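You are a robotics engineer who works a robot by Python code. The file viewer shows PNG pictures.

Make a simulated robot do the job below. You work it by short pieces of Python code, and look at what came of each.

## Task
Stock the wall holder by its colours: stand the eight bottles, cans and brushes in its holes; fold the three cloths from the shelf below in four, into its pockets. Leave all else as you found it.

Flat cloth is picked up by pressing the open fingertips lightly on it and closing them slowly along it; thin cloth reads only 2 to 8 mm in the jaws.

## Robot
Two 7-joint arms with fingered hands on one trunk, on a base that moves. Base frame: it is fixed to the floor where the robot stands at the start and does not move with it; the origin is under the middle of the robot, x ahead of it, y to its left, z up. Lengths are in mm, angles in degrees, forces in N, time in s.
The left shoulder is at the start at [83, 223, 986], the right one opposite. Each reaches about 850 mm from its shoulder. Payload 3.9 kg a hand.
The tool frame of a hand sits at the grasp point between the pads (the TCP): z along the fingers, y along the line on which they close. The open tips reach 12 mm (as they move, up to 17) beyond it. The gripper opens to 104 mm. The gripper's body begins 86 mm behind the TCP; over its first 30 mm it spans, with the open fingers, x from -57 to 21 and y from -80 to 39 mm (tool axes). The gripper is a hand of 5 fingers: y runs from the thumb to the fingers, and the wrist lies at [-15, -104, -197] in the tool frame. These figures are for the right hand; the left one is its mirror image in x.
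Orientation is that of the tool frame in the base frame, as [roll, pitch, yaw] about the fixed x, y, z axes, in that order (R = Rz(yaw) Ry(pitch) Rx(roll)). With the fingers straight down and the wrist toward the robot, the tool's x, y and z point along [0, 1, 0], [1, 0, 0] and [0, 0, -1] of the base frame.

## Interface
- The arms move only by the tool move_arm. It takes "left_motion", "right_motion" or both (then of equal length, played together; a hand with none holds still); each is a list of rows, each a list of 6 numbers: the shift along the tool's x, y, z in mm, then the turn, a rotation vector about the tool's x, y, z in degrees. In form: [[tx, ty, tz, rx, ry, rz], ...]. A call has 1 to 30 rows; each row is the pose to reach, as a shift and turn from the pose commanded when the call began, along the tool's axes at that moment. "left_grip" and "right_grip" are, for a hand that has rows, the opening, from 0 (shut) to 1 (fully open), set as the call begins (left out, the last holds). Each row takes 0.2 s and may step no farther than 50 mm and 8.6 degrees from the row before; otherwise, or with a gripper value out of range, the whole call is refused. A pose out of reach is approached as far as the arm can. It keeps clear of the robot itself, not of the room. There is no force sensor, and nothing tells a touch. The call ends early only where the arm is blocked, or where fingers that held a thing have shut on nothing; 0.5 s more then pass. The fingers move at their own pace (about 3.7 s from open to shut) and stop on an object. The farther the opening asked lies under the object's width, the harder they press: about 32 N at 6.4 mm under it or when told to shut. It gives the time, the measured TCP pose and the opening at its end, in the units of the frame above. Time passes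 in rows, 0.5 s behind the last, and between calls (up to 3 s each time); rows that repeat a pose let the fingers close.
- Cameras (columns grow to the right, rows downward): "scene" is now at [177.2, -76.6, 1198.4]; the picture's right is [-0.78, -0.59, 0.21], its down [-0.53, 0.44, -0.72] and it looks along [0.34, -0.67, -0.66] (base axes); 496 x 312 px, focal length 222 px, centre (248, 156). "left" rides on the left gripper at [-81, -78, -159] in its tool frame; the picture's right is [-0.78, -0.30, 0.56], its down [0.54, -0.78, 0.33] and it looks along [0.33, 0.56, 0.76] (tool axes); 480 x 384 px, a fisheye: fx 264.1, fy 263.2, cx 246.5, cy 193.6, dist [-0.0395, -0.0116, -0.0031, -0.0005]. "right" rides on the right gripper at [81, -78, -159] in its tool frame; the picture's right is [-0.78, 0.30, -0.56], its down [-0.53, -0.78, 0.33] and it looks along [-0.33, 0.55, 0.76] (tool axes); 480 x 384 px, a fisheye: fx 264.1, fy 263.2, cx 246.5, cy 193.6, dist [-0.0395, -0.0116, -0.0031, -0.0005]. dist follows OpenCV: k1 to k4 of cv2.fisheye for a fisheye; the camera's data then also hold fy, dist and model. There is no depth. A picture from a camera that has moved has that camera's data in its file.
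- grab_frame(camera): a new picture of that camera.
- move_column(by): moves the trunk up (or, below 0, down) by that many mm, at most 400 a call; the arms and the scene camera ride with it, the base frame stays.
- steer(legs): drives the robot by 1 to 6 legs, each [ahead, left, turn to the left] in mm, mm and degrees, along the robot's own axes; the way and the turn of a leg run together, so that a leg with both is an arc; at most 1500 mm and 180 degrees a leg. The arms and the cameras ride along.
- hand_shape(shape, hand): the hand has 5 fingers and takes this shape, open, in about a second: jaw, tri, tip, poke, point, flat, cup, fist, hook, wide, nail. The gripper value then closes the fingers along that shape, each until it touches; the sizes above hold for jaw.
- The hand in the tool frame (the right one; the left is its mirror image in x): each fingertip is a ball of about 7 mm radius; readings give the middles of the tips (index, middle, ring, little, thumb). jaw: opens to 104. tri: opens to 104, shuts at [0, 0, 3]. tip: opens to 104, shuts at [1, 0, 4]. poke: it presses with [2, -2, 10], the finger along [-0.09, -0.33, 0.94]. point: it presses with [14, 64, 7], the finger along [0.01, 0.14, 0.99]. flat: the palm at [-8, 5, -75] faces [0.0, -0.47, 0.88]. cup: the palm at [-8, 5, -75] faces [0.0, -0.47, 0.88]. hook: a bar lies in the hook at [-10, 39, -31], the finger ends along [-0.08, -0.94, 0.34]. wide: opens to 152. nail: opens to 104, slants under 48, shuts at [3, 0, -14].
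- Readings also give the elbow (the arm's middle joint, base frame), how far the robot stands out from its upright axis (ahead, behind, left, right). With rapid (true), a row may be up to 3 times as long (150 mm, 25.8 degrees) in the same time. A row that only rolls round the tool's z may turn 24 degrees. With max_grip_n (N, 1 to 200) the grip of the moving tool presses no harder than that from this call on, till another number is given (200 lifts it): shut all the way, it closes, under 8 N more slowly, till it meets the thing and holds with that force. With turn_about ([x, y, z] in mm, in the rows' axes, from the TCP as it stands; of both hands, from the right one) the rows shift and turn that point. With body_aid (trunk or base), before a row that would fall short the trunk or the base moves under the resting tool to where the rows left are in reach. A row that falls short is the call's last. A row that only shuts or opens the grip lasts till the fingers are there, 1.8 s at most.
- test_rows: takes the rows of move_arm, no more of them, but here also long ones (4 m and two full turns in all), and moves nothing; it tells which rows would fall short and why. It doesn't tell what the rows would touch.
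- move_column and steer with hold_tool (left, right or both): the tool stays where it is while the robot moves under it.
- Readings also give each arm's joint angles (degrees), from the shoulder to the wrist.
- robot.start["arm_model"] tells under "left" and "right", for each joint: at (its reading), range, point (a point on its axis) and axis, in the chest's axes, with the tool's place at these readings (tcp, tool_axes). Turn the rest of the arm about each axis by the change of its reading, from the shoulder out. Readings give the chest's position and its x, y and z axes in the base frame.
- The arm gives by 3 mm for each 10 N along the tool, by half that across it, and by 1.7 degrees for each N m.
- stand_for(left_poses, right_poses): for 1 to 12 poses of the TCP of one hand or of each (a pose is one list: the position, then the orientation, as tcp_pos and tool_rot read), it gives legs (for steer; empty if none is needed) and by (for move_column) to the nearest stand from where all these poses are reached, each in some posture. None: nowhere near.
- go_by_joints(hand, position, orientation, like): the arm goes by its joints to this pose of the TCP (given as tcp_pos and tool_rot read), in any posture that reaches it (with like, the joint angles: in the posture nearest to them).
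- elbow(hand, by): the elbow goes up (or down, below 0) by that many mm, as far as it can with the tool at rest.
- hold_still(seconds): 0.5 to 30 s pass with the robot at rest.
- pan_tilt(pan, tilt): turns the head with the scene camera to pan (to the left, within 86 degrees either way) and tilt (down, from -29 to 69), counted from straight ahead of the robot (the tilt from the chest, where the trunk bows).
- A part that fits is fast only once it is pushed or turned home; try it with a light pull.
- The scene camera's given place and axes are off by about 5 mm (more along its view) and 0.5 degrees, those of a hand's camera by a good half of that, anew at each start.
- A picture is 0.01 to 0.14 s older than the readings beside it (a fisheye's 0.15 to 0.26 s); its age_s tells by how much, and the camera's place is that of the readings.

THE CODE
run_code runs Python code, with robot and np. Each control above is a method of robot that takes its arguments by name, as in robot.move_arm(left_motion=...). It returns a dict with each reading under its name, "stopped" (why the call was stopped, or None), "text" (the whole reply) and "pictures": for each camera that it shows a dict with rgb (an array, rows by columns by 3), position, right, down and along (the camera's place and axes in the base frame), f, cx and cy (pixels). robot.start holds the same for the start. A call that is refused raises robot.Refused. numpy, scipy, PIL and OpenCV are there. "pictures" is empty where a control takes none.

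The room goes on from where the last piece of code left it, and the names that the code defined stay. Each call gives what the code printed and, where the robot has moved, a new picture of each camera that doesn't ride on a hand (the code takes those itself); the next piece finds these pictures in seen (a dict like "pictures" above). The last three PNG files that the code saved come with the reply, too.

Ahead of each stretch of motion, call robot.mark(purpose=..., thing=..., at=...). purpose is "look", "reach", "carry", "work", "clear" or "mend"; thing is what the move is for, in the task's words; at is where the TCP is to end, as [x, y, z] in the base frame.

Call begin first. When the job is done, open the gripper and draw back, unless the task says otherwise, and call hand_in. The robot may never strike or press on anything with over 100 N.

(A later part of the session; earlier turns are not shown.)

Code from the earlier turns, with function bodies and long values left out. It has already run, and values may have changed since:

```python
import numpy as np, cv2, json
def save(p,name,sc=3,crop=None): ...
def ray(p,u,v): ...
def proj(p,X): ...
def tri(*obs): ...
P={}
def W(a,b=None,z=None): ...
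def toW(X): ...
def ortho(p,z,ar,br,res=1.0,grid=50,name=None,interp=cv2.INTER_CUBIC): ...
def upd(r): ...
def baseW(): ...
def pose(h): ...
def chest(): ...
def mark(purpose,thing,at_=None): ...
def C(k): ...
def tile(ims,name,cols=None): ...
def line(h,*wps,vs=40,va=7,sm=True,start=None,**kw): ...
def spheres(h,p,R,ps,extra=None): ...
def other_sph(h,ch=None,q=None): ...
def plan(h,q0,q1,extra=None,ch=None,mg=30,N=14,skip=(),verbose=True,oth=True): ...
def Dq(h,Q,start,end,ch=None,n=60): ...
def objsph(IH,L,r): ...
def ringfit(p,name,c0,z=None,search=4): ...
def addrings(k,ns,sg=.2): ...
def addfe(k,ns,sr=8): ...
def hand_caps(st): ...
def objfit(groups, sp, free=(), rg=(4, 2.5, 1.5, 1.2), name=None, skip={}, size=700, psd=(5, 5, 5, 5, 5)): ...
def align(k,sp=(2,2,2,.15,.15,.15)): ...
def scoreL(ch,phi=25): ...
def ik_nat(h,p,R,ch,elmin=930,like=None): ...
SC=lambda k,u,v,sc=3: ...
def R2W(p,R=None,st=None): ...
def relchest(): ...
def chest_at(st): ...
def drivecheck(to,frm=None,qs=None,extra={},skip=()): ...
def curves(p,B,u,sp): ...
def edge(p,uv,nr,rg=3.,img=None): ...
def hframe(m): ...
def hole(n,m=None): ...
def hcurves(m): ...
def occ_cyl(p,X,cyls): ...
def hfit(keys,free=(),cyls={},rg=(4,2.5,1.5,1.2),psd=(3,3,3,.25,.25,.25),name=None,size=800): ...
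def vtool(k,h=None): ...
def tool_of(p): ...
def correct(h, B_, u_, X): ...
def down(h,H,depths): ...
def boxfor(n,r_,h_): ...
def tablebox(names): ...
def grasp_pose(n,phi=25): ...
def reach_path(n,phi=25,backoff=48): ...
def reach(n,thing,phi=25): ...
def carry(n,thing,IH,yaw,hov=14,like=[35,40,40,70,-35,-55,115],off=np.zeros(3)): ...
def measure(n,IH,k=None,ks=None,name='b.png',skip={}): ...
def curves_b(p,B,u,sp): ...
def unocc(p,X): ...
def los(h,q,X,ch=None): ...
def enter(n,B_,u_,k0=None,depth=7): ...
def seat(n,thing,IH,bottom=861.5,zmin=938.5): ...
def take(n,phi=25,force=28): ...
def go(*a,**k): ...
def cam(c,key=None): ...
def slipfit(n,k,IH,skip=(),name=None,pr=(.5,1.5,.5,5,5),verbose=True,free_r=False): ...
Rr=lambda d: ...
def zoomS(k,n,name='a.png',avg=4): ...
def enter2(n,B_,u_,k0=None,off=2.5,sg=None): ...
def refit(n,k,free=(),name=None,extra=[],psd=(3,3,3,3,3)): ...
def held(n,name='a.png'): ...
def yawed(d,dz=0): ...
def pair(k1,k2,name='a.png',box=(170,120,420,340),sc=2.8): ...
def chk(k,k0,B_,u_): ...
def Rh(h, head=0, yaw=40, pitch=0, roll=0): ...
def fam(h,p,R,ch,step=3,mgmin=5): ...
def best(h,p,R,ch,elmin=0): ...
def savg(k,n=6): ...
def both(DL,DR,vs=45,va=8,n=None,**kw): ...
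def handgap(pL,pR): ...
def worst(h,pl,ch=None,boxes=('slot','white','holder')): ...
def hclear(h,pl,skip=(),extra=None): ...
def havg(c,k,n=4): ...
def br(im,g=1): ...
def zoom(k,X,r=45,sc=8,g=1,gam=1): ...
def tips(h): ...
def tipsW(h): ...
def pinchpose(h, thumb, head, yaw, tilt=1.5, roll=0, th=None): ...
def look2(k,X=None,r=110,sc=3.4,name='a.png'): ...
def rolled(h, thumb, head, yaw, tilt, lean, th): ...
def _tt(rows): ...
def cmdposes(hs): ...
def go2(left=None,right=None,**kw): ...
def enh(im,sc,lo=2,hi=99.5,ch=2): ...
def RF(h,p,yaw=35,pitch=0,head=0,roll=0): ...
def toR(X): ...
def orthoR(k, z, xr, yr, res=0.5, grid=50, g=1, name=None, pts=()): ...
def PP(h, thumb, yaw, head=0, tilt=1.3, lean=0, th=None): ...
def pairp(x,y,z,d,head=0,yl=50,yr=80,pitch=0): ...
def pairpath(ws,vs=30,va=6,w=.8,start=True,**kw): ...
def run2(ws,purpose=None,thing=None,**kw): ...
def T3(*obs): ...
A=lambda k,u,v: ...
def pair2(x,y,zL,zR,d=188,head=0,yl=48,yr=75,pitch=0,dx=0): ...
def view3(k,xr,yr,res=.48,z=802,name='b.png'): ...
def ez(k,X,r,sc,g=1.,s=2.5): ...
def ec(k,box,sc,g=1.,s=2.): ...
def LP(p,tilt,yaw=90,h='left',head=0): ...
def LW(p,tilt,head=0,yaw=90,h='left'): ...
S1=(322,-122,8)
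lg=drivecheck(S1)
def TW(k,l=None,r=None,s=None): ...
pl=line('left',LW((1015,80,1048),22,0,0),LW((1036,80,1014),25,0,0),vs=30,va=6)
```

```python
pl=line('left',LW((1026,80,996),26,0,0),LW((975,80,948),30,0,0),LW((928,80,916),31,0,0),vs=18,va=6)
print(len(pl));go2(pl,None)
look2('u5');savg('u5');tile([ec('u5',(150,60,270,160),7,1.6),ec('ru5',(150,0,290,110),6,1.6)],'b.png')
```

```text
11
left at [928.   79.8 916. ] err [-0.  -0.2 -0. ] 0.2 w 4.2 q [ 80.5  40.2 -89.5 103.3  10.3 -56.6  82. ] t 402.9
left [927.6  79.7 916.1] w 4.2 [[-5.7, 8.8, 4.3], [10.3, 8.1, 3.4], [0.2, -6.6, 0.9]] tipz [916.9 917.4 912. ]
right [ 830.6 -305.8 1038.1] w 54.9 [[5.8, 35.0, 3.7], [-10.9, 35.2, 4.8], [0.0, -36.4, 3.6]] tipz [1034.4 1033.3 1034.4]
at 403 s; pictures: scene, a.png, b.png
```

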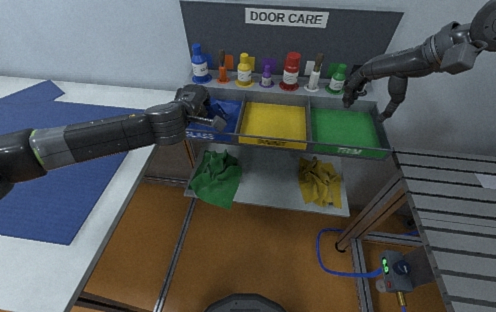

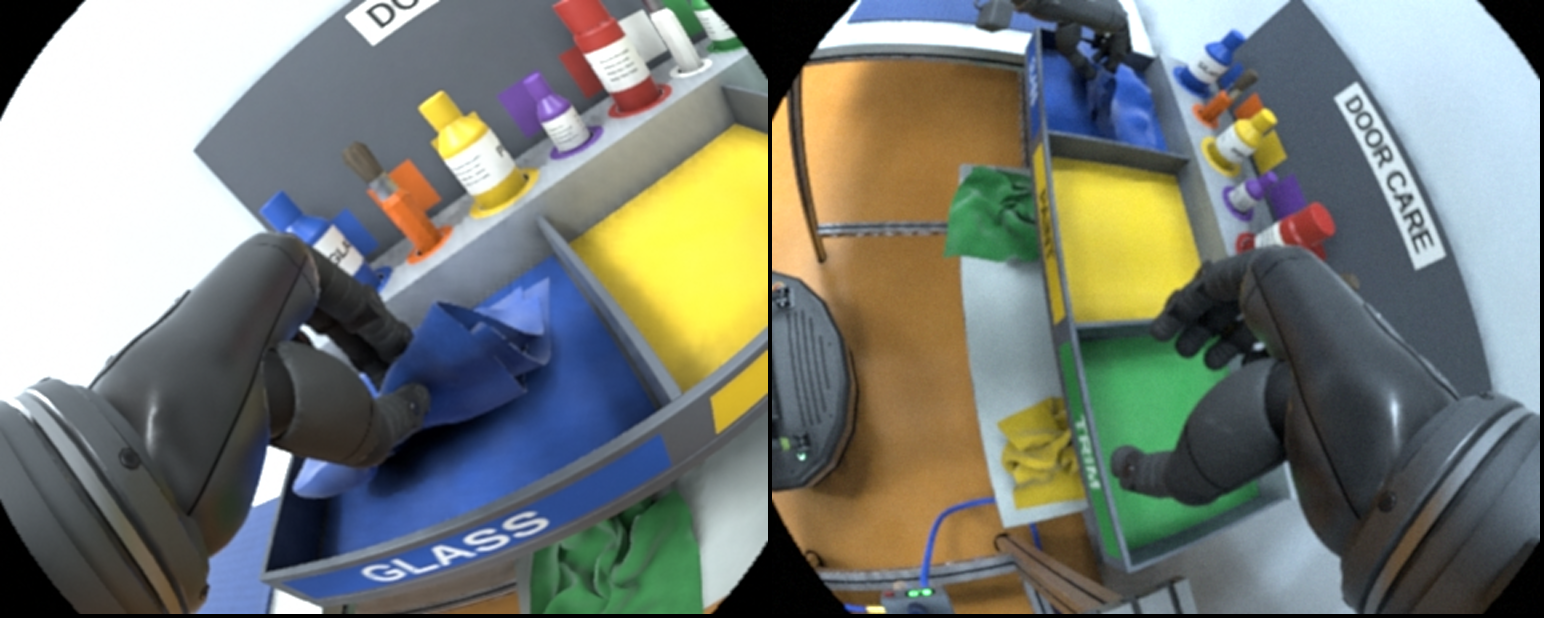

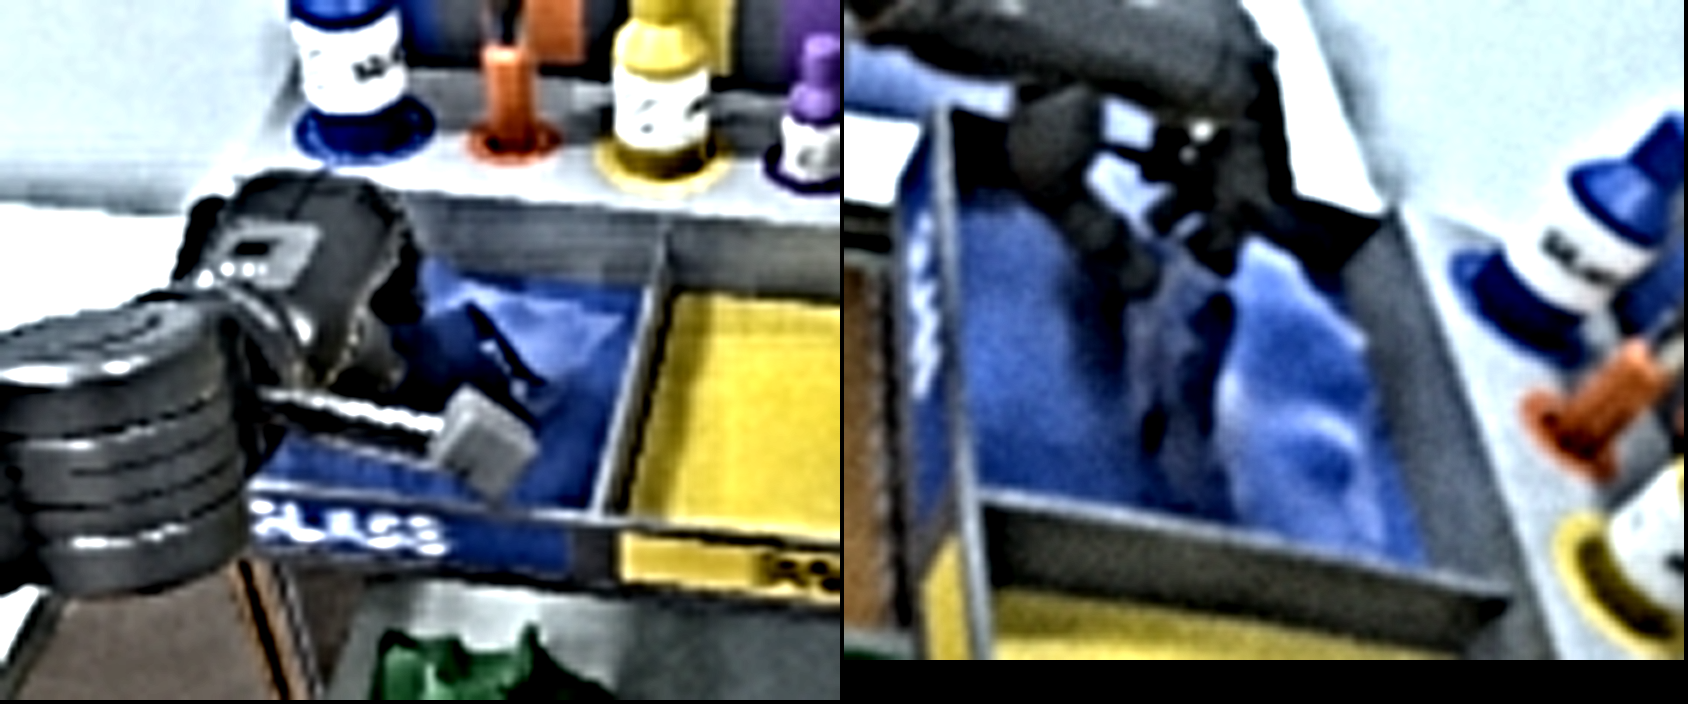

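```python
def side(k,b,ar,zr,res=.4,g=1.6,grid=20,gam=.7):
    p=C(k);a=np.arange(ar[0],ar[1],res);z=np.arange(zr[1],zr[0],-res);Zz,A=np.meshgrid(z,a,indexing='ij')
    uv=proj(p,W(np.stack([A,np.full_like(A,b),Zz],-1))).astype(np.float32);im=cv2.remap(np.ascontiguousarray(p['rgb']),uv[...,0],uv[...,1],cv2.INTER_CUBIC)
    im=(255*np.clip(im/255*g,0,1)**gam).astype(np.uint8);ov=im.copy()
    for aa in range(int(np.ceil(ar[0]/grid))*grid,int(ar[1]),grid): x=int((aa-ar[0])/res);cv2.line(ov,(x,0),(x,im.shape[0]),(0,255,255),1);cv2.putText(im,str(aa),(x-14,12),0,.42,(255,60,0),1)
    for zz in range(int(np.ceil(zr[0]/grid))*grid,int(zr[1]),grid): y=int((zr[1]-zz)/res);cv2.line(ov,(0,y),(im.shape[1],y),(0,255,255),1);cv2.putText(im,str(zz),(2,y-2),0,.42,(255,60,0),1)
    return cv2.addWeighted(im,.8,ov,.2,0)
havg('right','ru5',12)
tile([side('ru5',80,(760,1080),(830,1060),.3)],'a.png')
print(TW('u5',(437,300),None,(3*(150+473/7),3*(60+305/7))),TW('u5',(550,278),None,(3*(150+622/7),3*(60+315/7))))
```

```text
(array([930.,  44., 941.]), [0.5, 0.5]) (array([1041.,    1.,  854.]), [1.6, 1.6])
at 403 s; pictures: a.png
```

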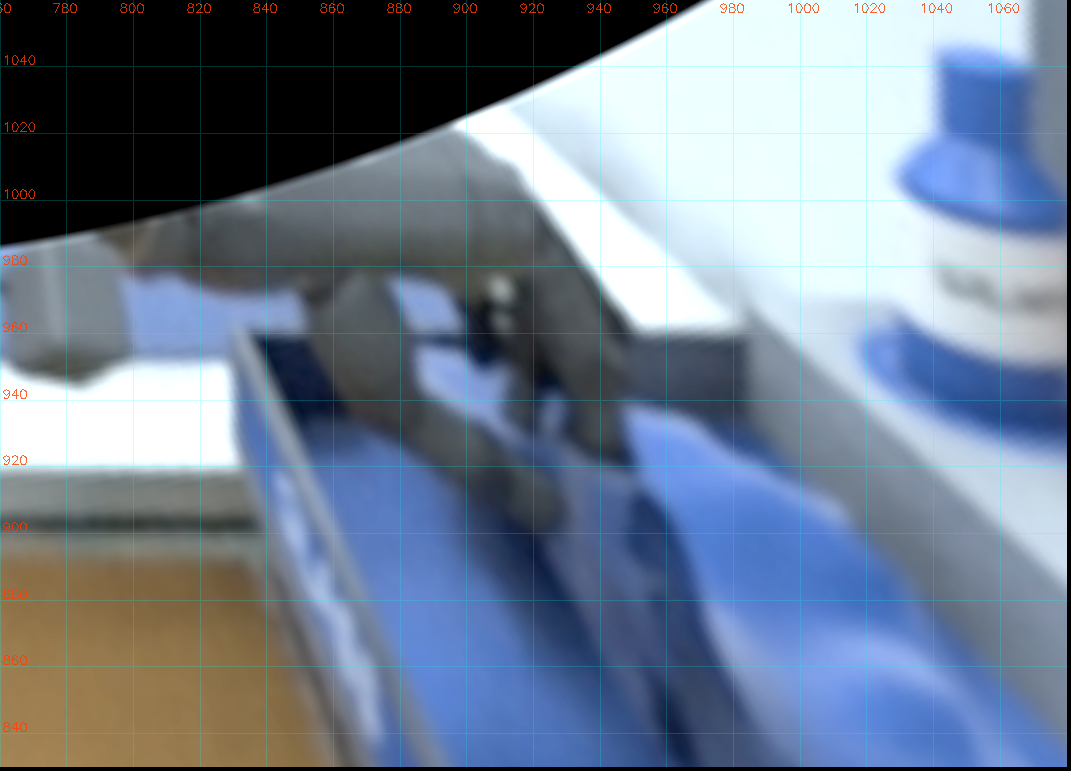

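```python
pl=line('left',LW((910,82,905),45,0,0),vs=12,va=4)
print(go2(pl,None,test=True)['text'][:40],worst('left',pl[-1:]));go2(pl,None)
havg('right','ru6',4);havg('left','lu6',2)
tile([side('ru6',80,(760,1080),(830,1060),.4),cv2.resize(P['lu6']['rgb'],None,fx=1.5,fy=1.5)],'a.png')
```

```text
every row is in reach
left fingertips at the last pose, as now bent (base frame): [[890.0, -243.0, 909.0], [895.0, -228.0, 908.0], [895.0, -209.0, 907.0], [892.0, -192.0, 916.0], [879.0, -233.0, 899.0]]
every row is in reach
left fingertips at [-2]
left at [910.4  81.5 905.4] err [ 0.4 -0.5  0.4] 0.2 w 4.2 q [ 69.2  42.9 -87.6 107.9 -17.7 -58.   94.6] t 404.7
at 405 s; pictures: scene, a.png
```

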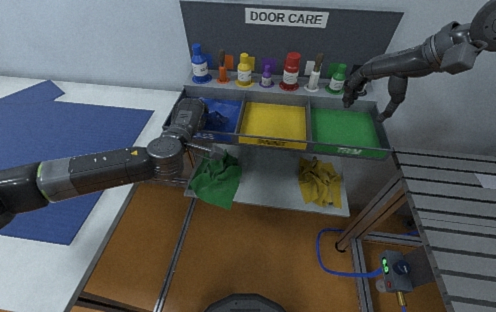

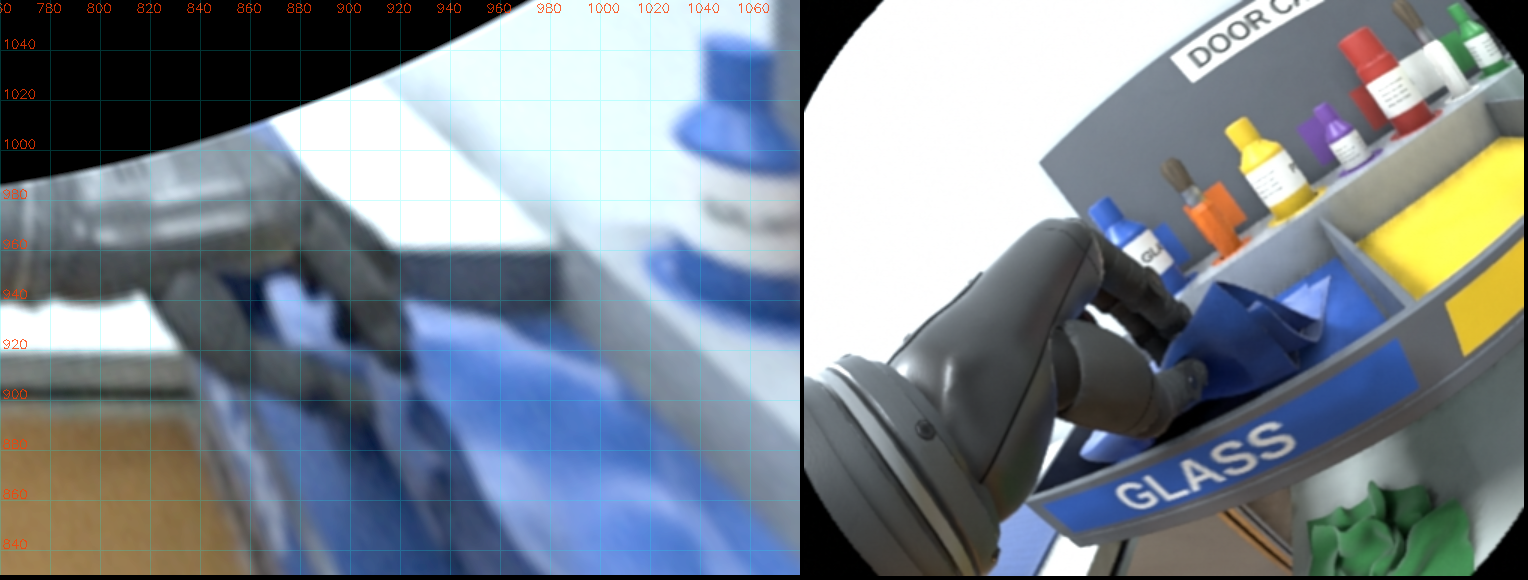

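```python
p0,R0=pose('left')
pl=[(p0+np.array(d,float),R0) for d in [(0,0,1.5),(-1,0,4),(-3,0,7),(-6,0,11),(-11,0,17)]]
pl+=line('left',LW((860,84,965),42,0,0),LW((790,100,985),30,0,0),start=pl[-1],vs=30,va=6)
mark('clear','blue cloth',pl[-1][0]);go2(pl,None,lg=.53)
look2('u7');savg('u7');tile([ec('u7',(150,60,270,160),7,1.6),ec('ru7',(150,0,290,110),6,1.6)],'b.png')
```

```text
left at [789.9 100.1 985.5] err [-0.1  0.1  0.5] 0.2 w 55.9 q [ 83.4  57.2 -83.3 135.5  19.1 -73.   79.7] t 407.6
left [789.4 100.  985.7] w 55.9 [[-6.1, 35.9, 4.2], [10.9, 35.0, 3.2], [0.2, -35.9, 3.2]] tipz [ 999.9 1000.4  965.1]
right [ 830.4 -305.6 1038.4] w 54.9 [[5.8, 35.0, 3.7], [-10.9, 35.2, 4.8], [0.0, -36.4, 3.6]] tipz [1034.7 1033.6 1034.7]
at 408 s; pictures: scene, a.png, b.png
```

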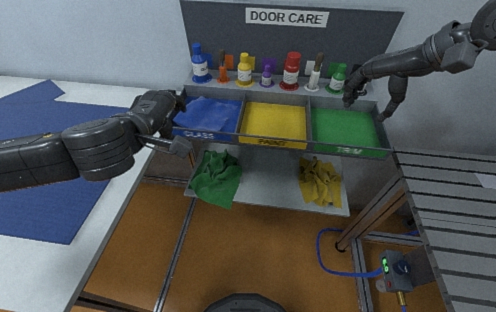

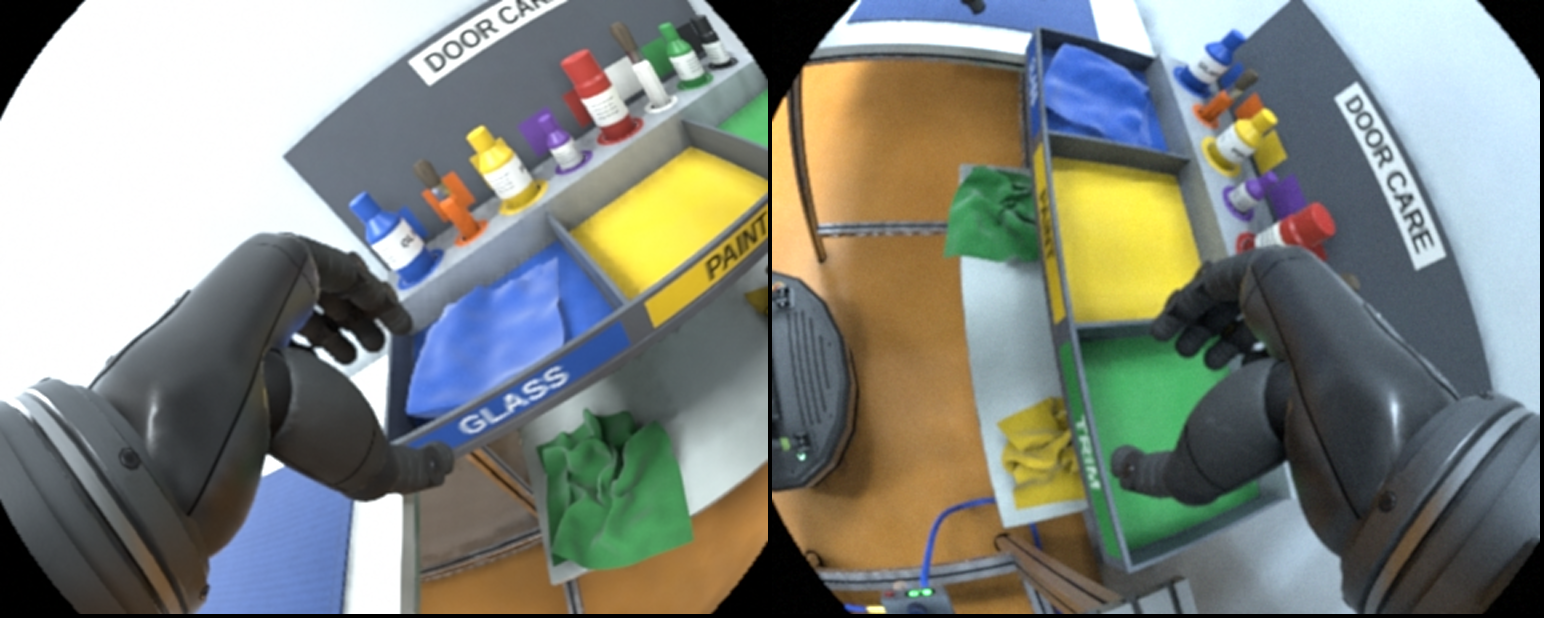

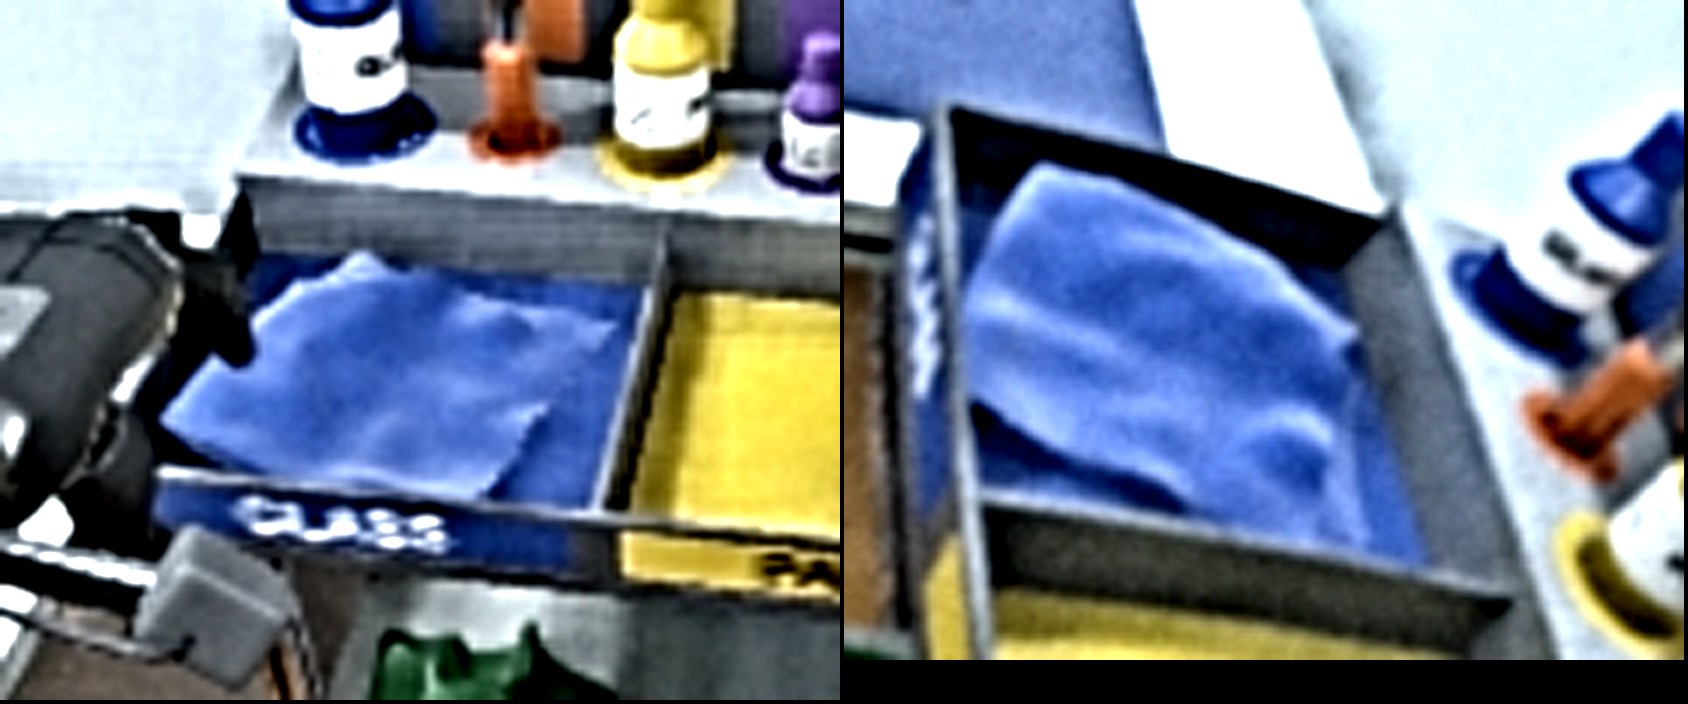

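```python
havg('left','lu7',8);havg('right','ru7',10);savg('u7',14)
tile([br(ortho(C(k),868,(840,1080),(-40,210),.5),g) for k,g in(('u7',1.6),('lu7',1),('ru7',1.6))],'a.png',3)
def sharp(im,s=2.,r=14):
    im=im.astype(np.float32);b=cv2.GaussianBlur(im,(0,0),r);return np.clip(im+(im-b).mean(2,keepdims=True)*s,0,255).astype(np.uint8)
tile([sharp(br(ortho(C(k),565,(770,1100),(-50,220),.5),g)) for k,g in(('u7',2),('lu7',1.2),('ru7',1.7))],'b.png',3)
```

```text
at 408 s; pictures: a.png, b.png
```

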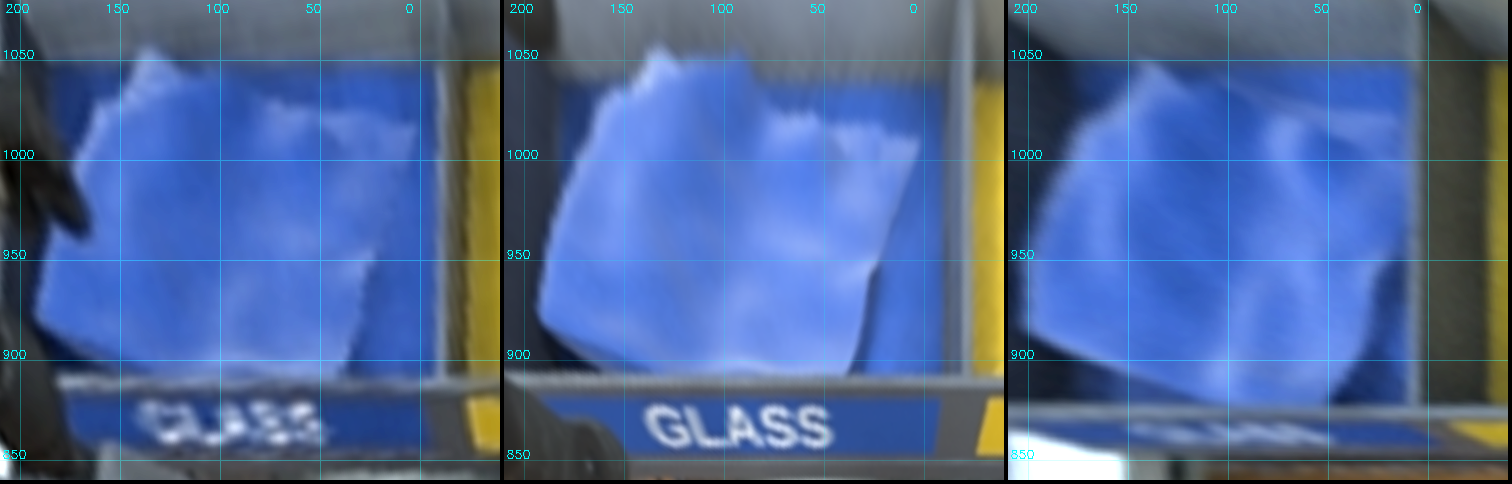

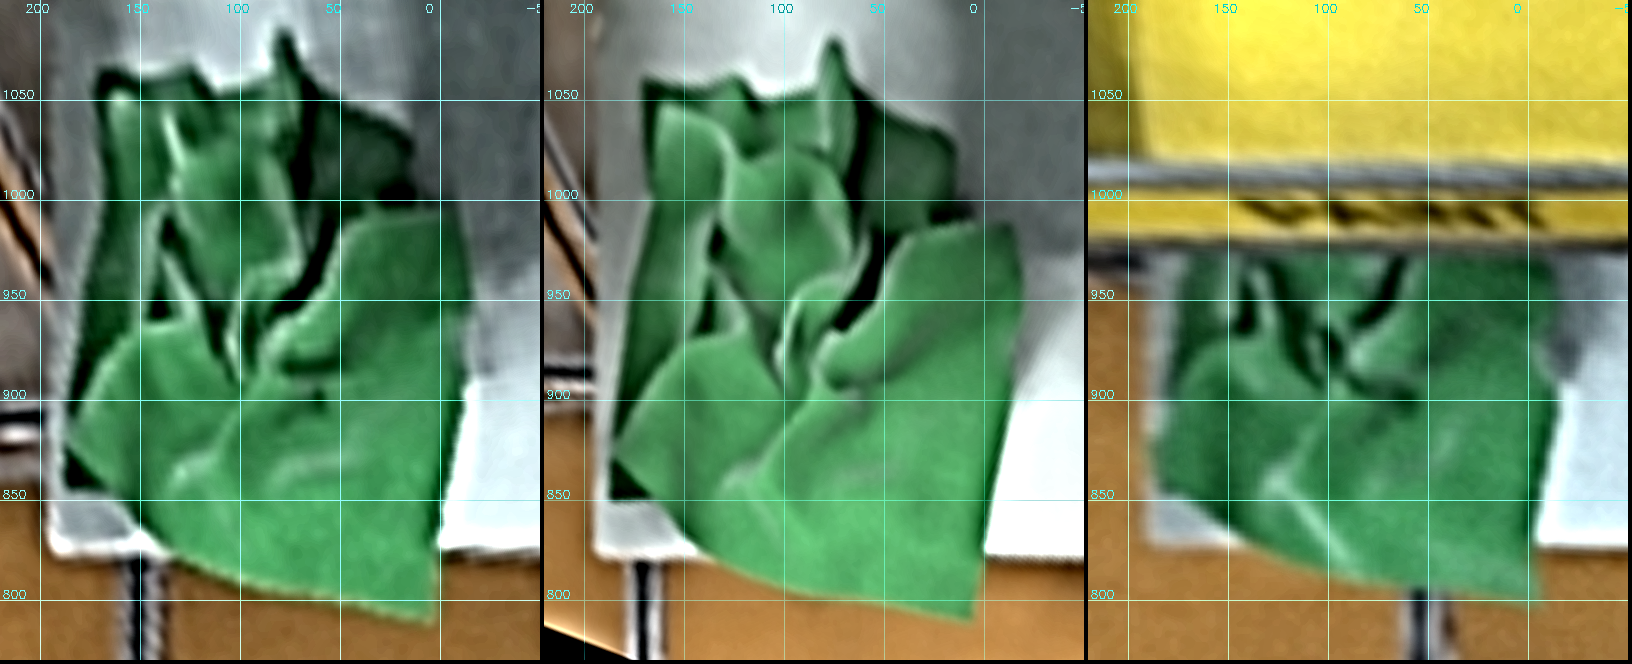

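```python
print('FR',TW('u7',(693,540),(945,257),None))
ch=chest();print(ch[0],baseW())
for yaw in(20,35,50,65):
    o=[]
    for tilt in(15,25,35,45):
        m,q,el=best('right',*LW((816,28,560),tilt,0,yaw,'right'),ch);o.append((round(m),None if el is None else el.round().tolist()))
    print(yaw,o)
for S,dz in [((320,-116,20),0),((320,-116,7.7),-60),((340,-100,20),0),((340,-116,15),-50)]:
    c=chest_at(np.array(S,float));c=(c[0]+[0,0,dz],c[1]);print(S,dz)
    for yaw in(35,50):
        o=[]
        for tilt in(25,35,45):
            m,q,el=best('right',*LW((816,28,560),tilt,0,yaw,'right'),c);o.append((round(m),None if el is None else el.round().tolist()))
        print('  ',yaw,o)
tile([ec('lu7',(320,240,450,370),6,1.2),ec('ru7',(95,90,185,180),8,1.7)],'a.png')
```

```text
FR (array([801.,   7., 537.]), [3.6, 3.6])
[ 314.9 -120.2 1131.6] [ 320.6 -115.8    7.6]
20 [(22, [585.0, -282.0, 877.0]), (22, [561.0, -284.0, 859.0]), (20, [545.0, -273.0, 851.0]), (13, [533.0, -237.0, 855.0])]
35 [(27, [599.0, -307.0, 885.0]), (28, [575.0, -315.0, 864.0]), (26, [560.0, -309.0, 855.0]), (21, [542.0, -283.0, 847.0])]
50 [(29, [620.0, -315.0, 904.0]), (30, [589.0, -328.0, 875.0]), (29, [574.0, -322.0, 863.0]), (23, [557.0, -292.0, 855.0])]
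65 [(28, [616.0, -312.0, 900.0]), (29, [603.0, -318.0, 887.0]), (26, [588.0, -304.0, 876.0]), (-1, None)]
(320, -116, 20) 0
   35 [(41, [625.0, -329.0, 868.0]), (39, [609.0, -325.0, 856.0]), (35, [591.0, -307.0, 845.0])]
   50 [(44, [648.0, -342.0, 888.0]), (43, [621.0, -343.0, 866.0]), (39, [603.0, -326.0, 853.0])]
(320, -116, 7.7) -60
   35 [(34, [617.0, -345.0, 841.0]), (34, [578.0, -351.0, 807.0]), (32, [564.0, -342.0, 796.0])]
   50 [(37, [629.0, -361.0, 855.0]), (37, [591.0, -369.0, 819.0]), (35, [578.0, -360.0, 807.0])]
(340, -100, 20) 0
   35 [(44, [653.0, -328.0, 875.0]), (42, [624.0, -329.0, 854.0]), (38, [606.0, -314.0, 843.0])]
   50 [(46, [676.0, -340.0, 897.0]), (46, [634.0, -349.0, 864.0]), (42, [618.0, -334.0, 851.0])]
(340, -116, 15) -50
   35 [(40, [670.0, -342.0, 857.0]), (41, [629.0, -354.0, 820.0]), (38, [600.0, -349.0, 800.0])]
   50 [(42, [680.0, -362.0, 871.0]), (45, [640.0, -377.0, 833.0]), (43, [624.0, -369.0, 819.0])]
at 408 s; pictures: a.png
```

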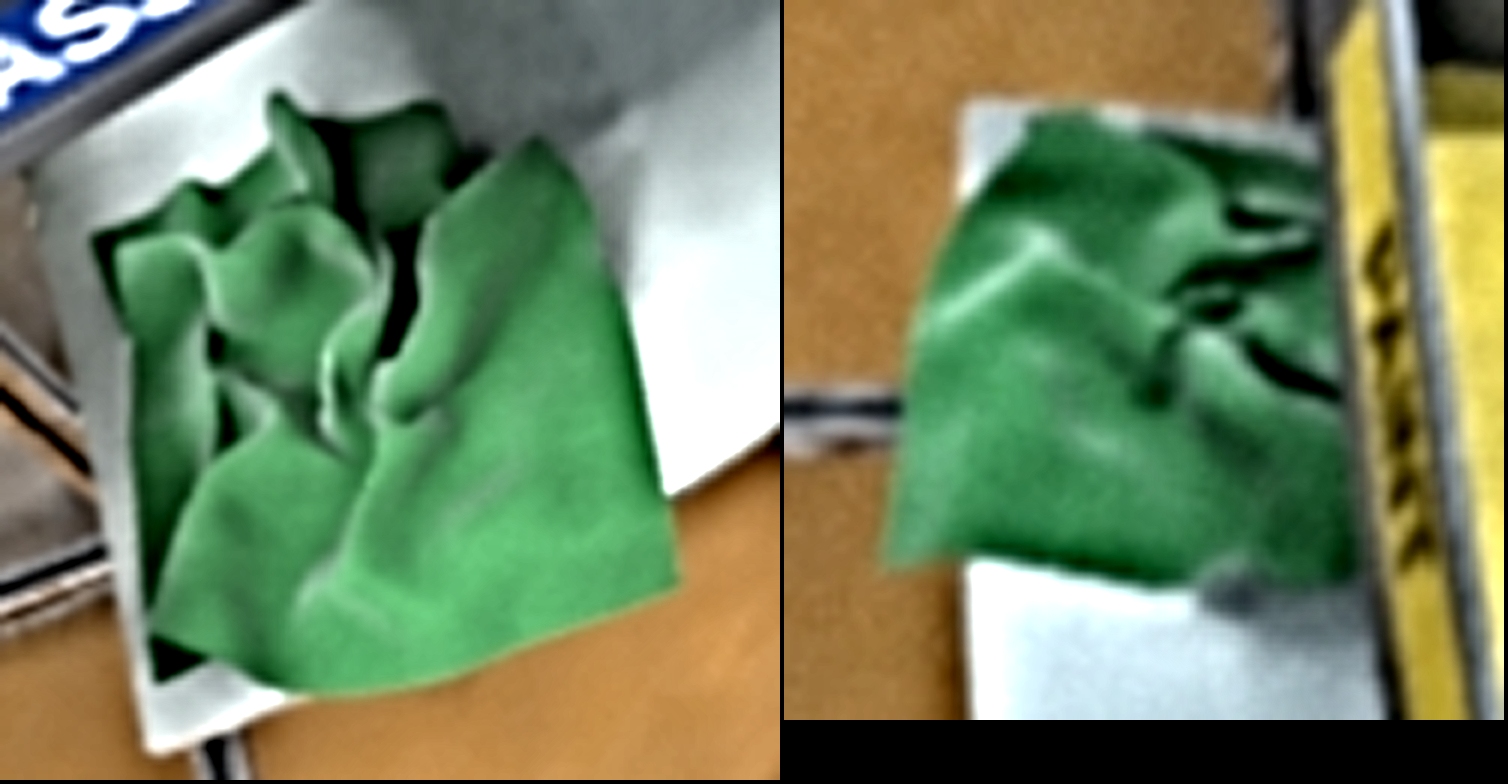

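```python
pl=line('right',LW((775,-235,900),8,0,45,'right'),LW((745,-90,680),28,0,38,'right'),LW((762,-14,585),38,0,35,'right'),vs=45,va=8)
print(len(pl),hclear('right',pl,skip=()).min(),worst('right',pl[::3]),handgap([pose('left')]*len(pl),pl).min());r=go2(None,pl,test=True)
if r['text'].startswith('every'):
    mark('reach','green cloth',(816,28,562));go2(None,pl)
    look2('u8');savg('u8');save(br(P['u8']['rgb'],1.5),'b.png',6,(150,130,350,260))
```

```text
15 41 [157 317 131  -5  44] 186
every row is in reach
right fingertips at the last pose, as now bent (base frame): [[739.0, -260.0, 603.0], [743.0, -276.0, 603.0], [745.0, -292.0, 606.0], [744.0, -309.0, 616.0], [686.0, -280.0, 560.0]]
right at [762.1 -13.8 584.5] err [ 0.1  0.2 -0.5] 0.2 w 54.9 q [ 21.6  14.1 -70.4  70.1 -79.5 -31.4 114.1] t 411.7
left [788.9 101.6 985.8] w 55.9 [[-6.1, 35.9, 4.2], [10.9, 35.0, 3.2], [0.2, -35.9, 3.2]] tipz [1000.  1000.5  965.1]
right [762.2 -13.8 583.8] w 54.9 [[5.8, 35.0, 3.7], [-10.9, 35.2, 4.8], [0.0, -36.4, 3.6]] tipz [602.4 601.6 558.7]
at 412 s; pictures: scene, a.png, b.png
```

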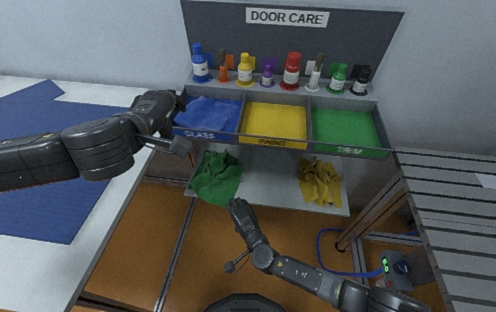

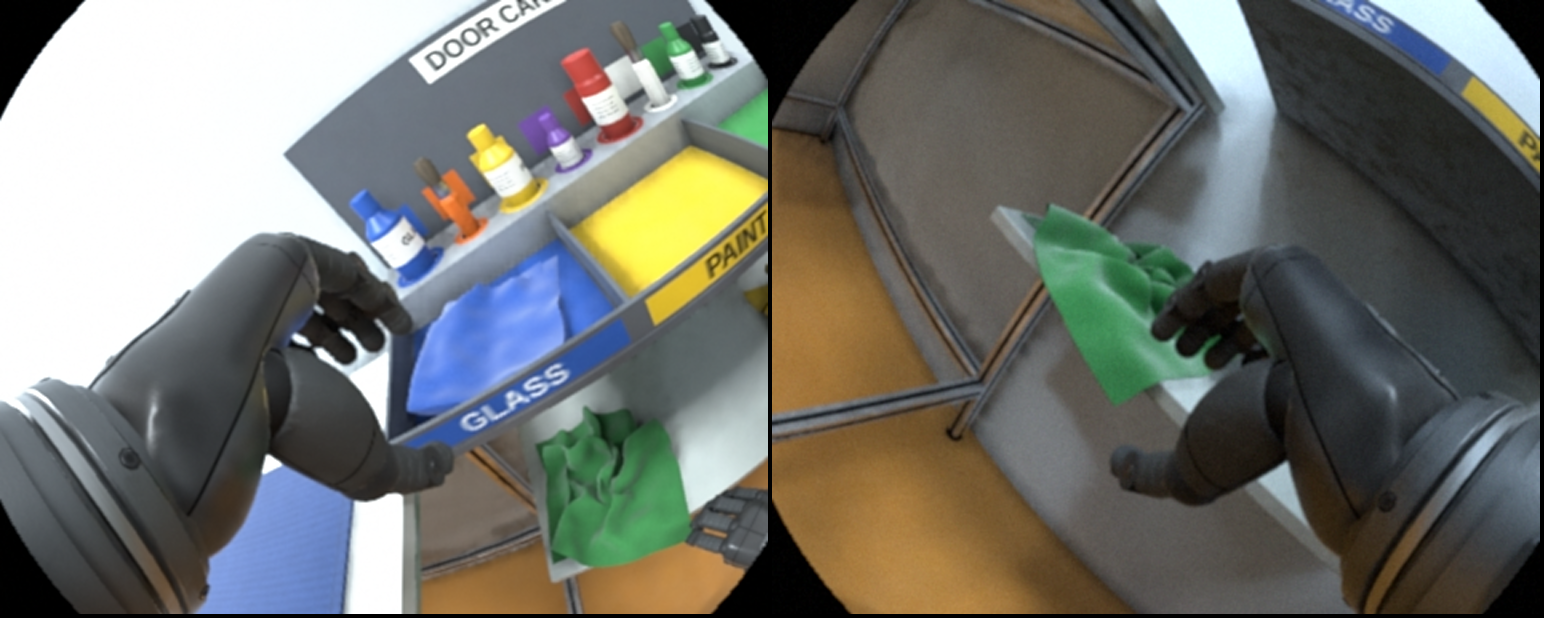

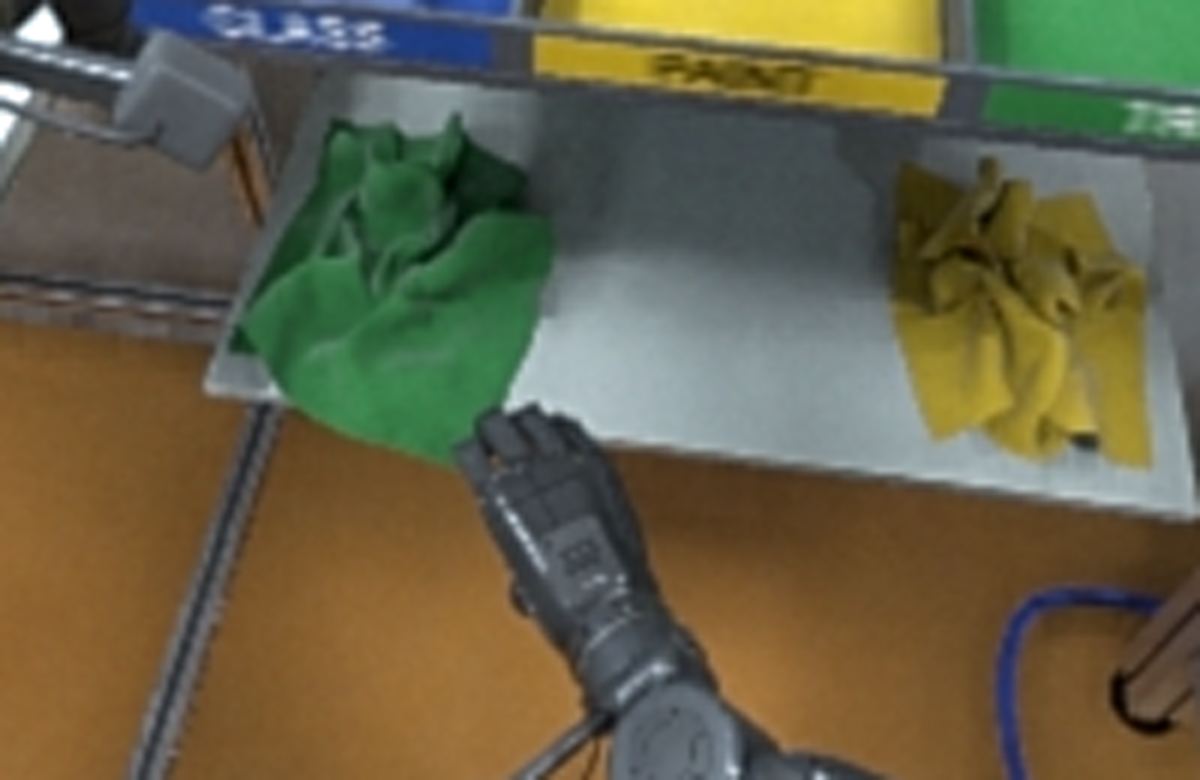

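```python
havg('right','ru8',10)
def px(r): return ((r[0]-772+.5)/1.6-.5,(r[1]+.5)/1.6-.5)
def pxl(r): return ((r[0]+.5)/1.6-.5,(r[1]+.5)/1.6-.5)
def TT(*obs):
    X,e=tri(*[(C(k),u,v) for k,u,v in obs]);return toW(X).round(1),e
def onz(k,u,v,z):
    o,d=ray(C(k),u,v);return toW(o+d*(z-o[2])/d[2]).round(1)
print('FR',TT(('ru8',*px((1116,406))),('lu7',*pxl((693,540))),('ru7',*px((945,257))),('u7',229.8,208.3)))
print('FR',TT(('ru8',*px((1116,406))),('lu7',*pxl((693,540)))))
print('edge crossing',TT(('ru8',*px((1163,382))),('lu7',320+667/6,240+495/6),('ru7',95+(968-784)/8,90+558/8)))
print('shelf corner',TT(('ru8',*px((997,206))),('lu7',320+147/6,240+752/6),('ru7',95+(960-784)/8,90+102/8)))
print([onz('ru8',*px(q),560) for q in((1163,382),(997,206),(1300,520))])
save(br(P['ru8']['rgb'],2),'a.png',6,(130,115,330,330))
```

```text
FR (array([801.6,   5.7, 540.2]), [1.6, 5.1, 2.4, 3.1])
FR (array([796. ,   4.5, 542.7]), [1.3, 1.3])
edge crossing (array([827.3,  -2.1, 561.2]), [1.3, 3.6, 2.8])
shelf corner (array([827.7, 193.9, 559.2]), [2.2, 3.7, 1.8])
[array([832.5,  -2.2, 560. ]), array([829.3, 192.6, 560. ]), array([ 826.6, -131.5,  560. ])]
at 412 s; pictures: a.png
```

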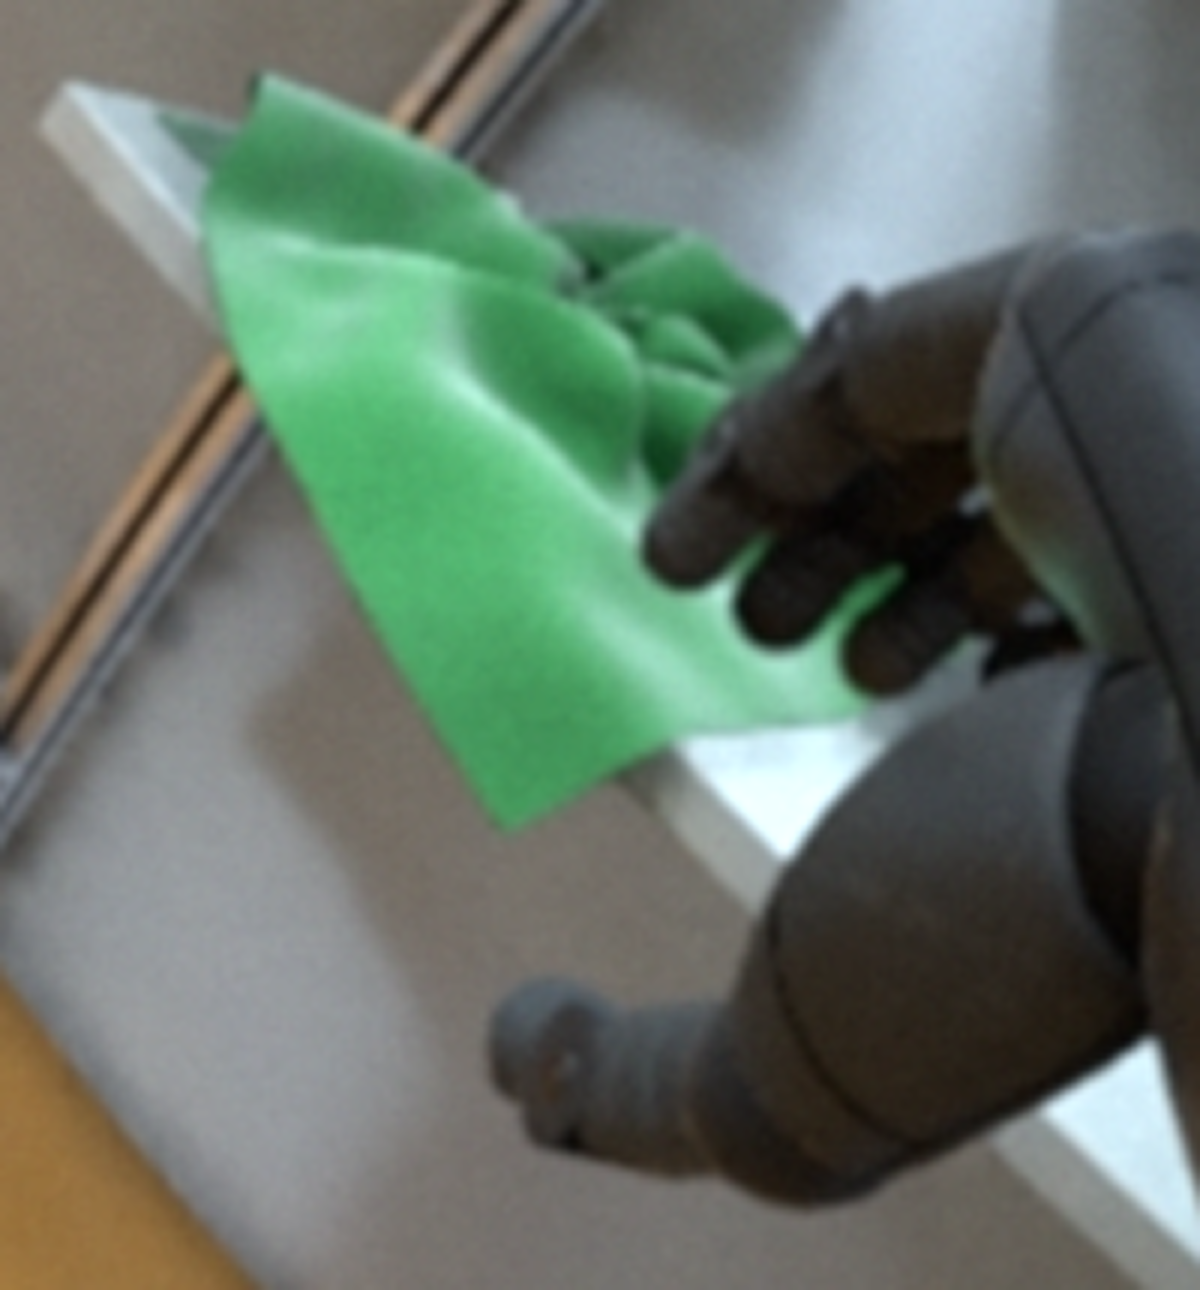

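```python
pl=line('right',LW((790,12,556),43,0,28,'right'),LW((829,31,557),44,0,26,'right'),vs=16,va=5)
r=go2(None,pl,test=True)
if r['text'].startswith('every'):
    go2(None,pl);print(tipsW('right'))
    havg('right','ru9',6);havg('left','lu9',4)
    tile([ec('ru9',(130,115,330,330),4,2,1),ec('lu9',(340,270,480,384),6,1.2,1)],'a.png')
```

```text
every row is in reach
right fingertips at the last pose, as now bent (base frame): [[817.0, -245.0, 578.0], [819.0, -262.0, 578.0], [818.0, -278.0, 581.0], [812.0, -295.0, 591.0], [766.0, -257.0, 529.0]]
right at [829.8  31.1 556.7] err [ 0.8  0.1 -0.3] 0.1 w 54.9 q [ 32.6  -9.  -80.6  25.3 -93.4 -44.9 147. ] t 413.7
[[852.2  48.5 578.3]
 [860.3  33.9 577.7]
 [808.5  20.7 528.8]]
at 414 s; pictures: scene, a.png
```

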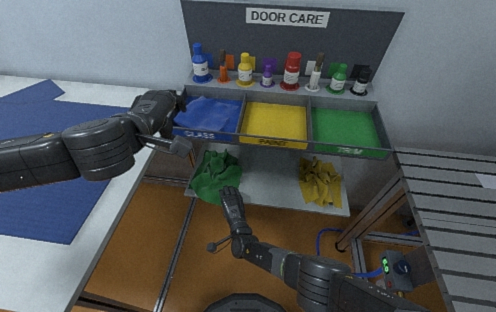

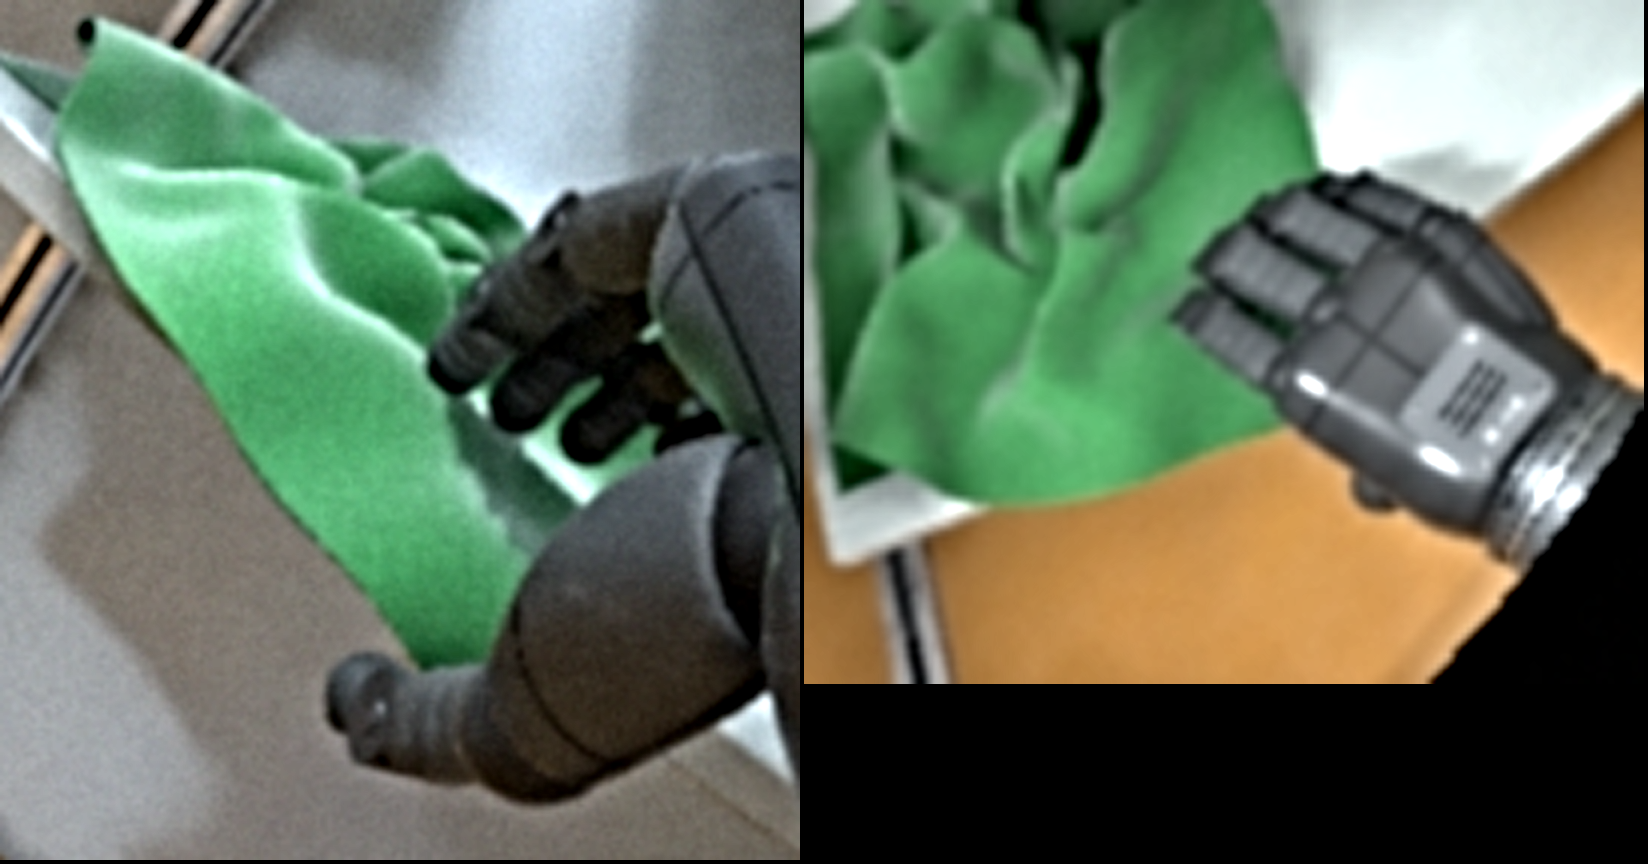

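```python
p0,R0=pose('right');p1=np.array([821,29,570.])
pl=[(p0+(p1-p0)*min(1,(i+1)/8),R0) for i in range(11)]
go2(None,pl,rg=0,max_grip_n=15);print(tips('right'),tipsW('right'))
havg('right','ru10',6);havg('left','lu10',4)
tile([ec('ru10',(130,115,330,330),4,2,1),ec('lu10',(340,270,480,384),6,1.2,1)],'a.png')
```

```text
right at [821.4  29.  570.1] err [ 0.4 -0.   0.1] 0.1 w 0.0 q [ 31.7  -3.3 -81.2  38.2 -85.7 -45.3 136.9] t 416.5
[[  6.5   3.5   3.8]
 [-11.8   2.5   4.5]
 [  0.2 -11.9   4.1]] [[823.2  37.1 569.8]
 [831.   20.5 568.6]
 [816.2  26.6 558.9]]
at 419 s; pictures: scene, a.png
```

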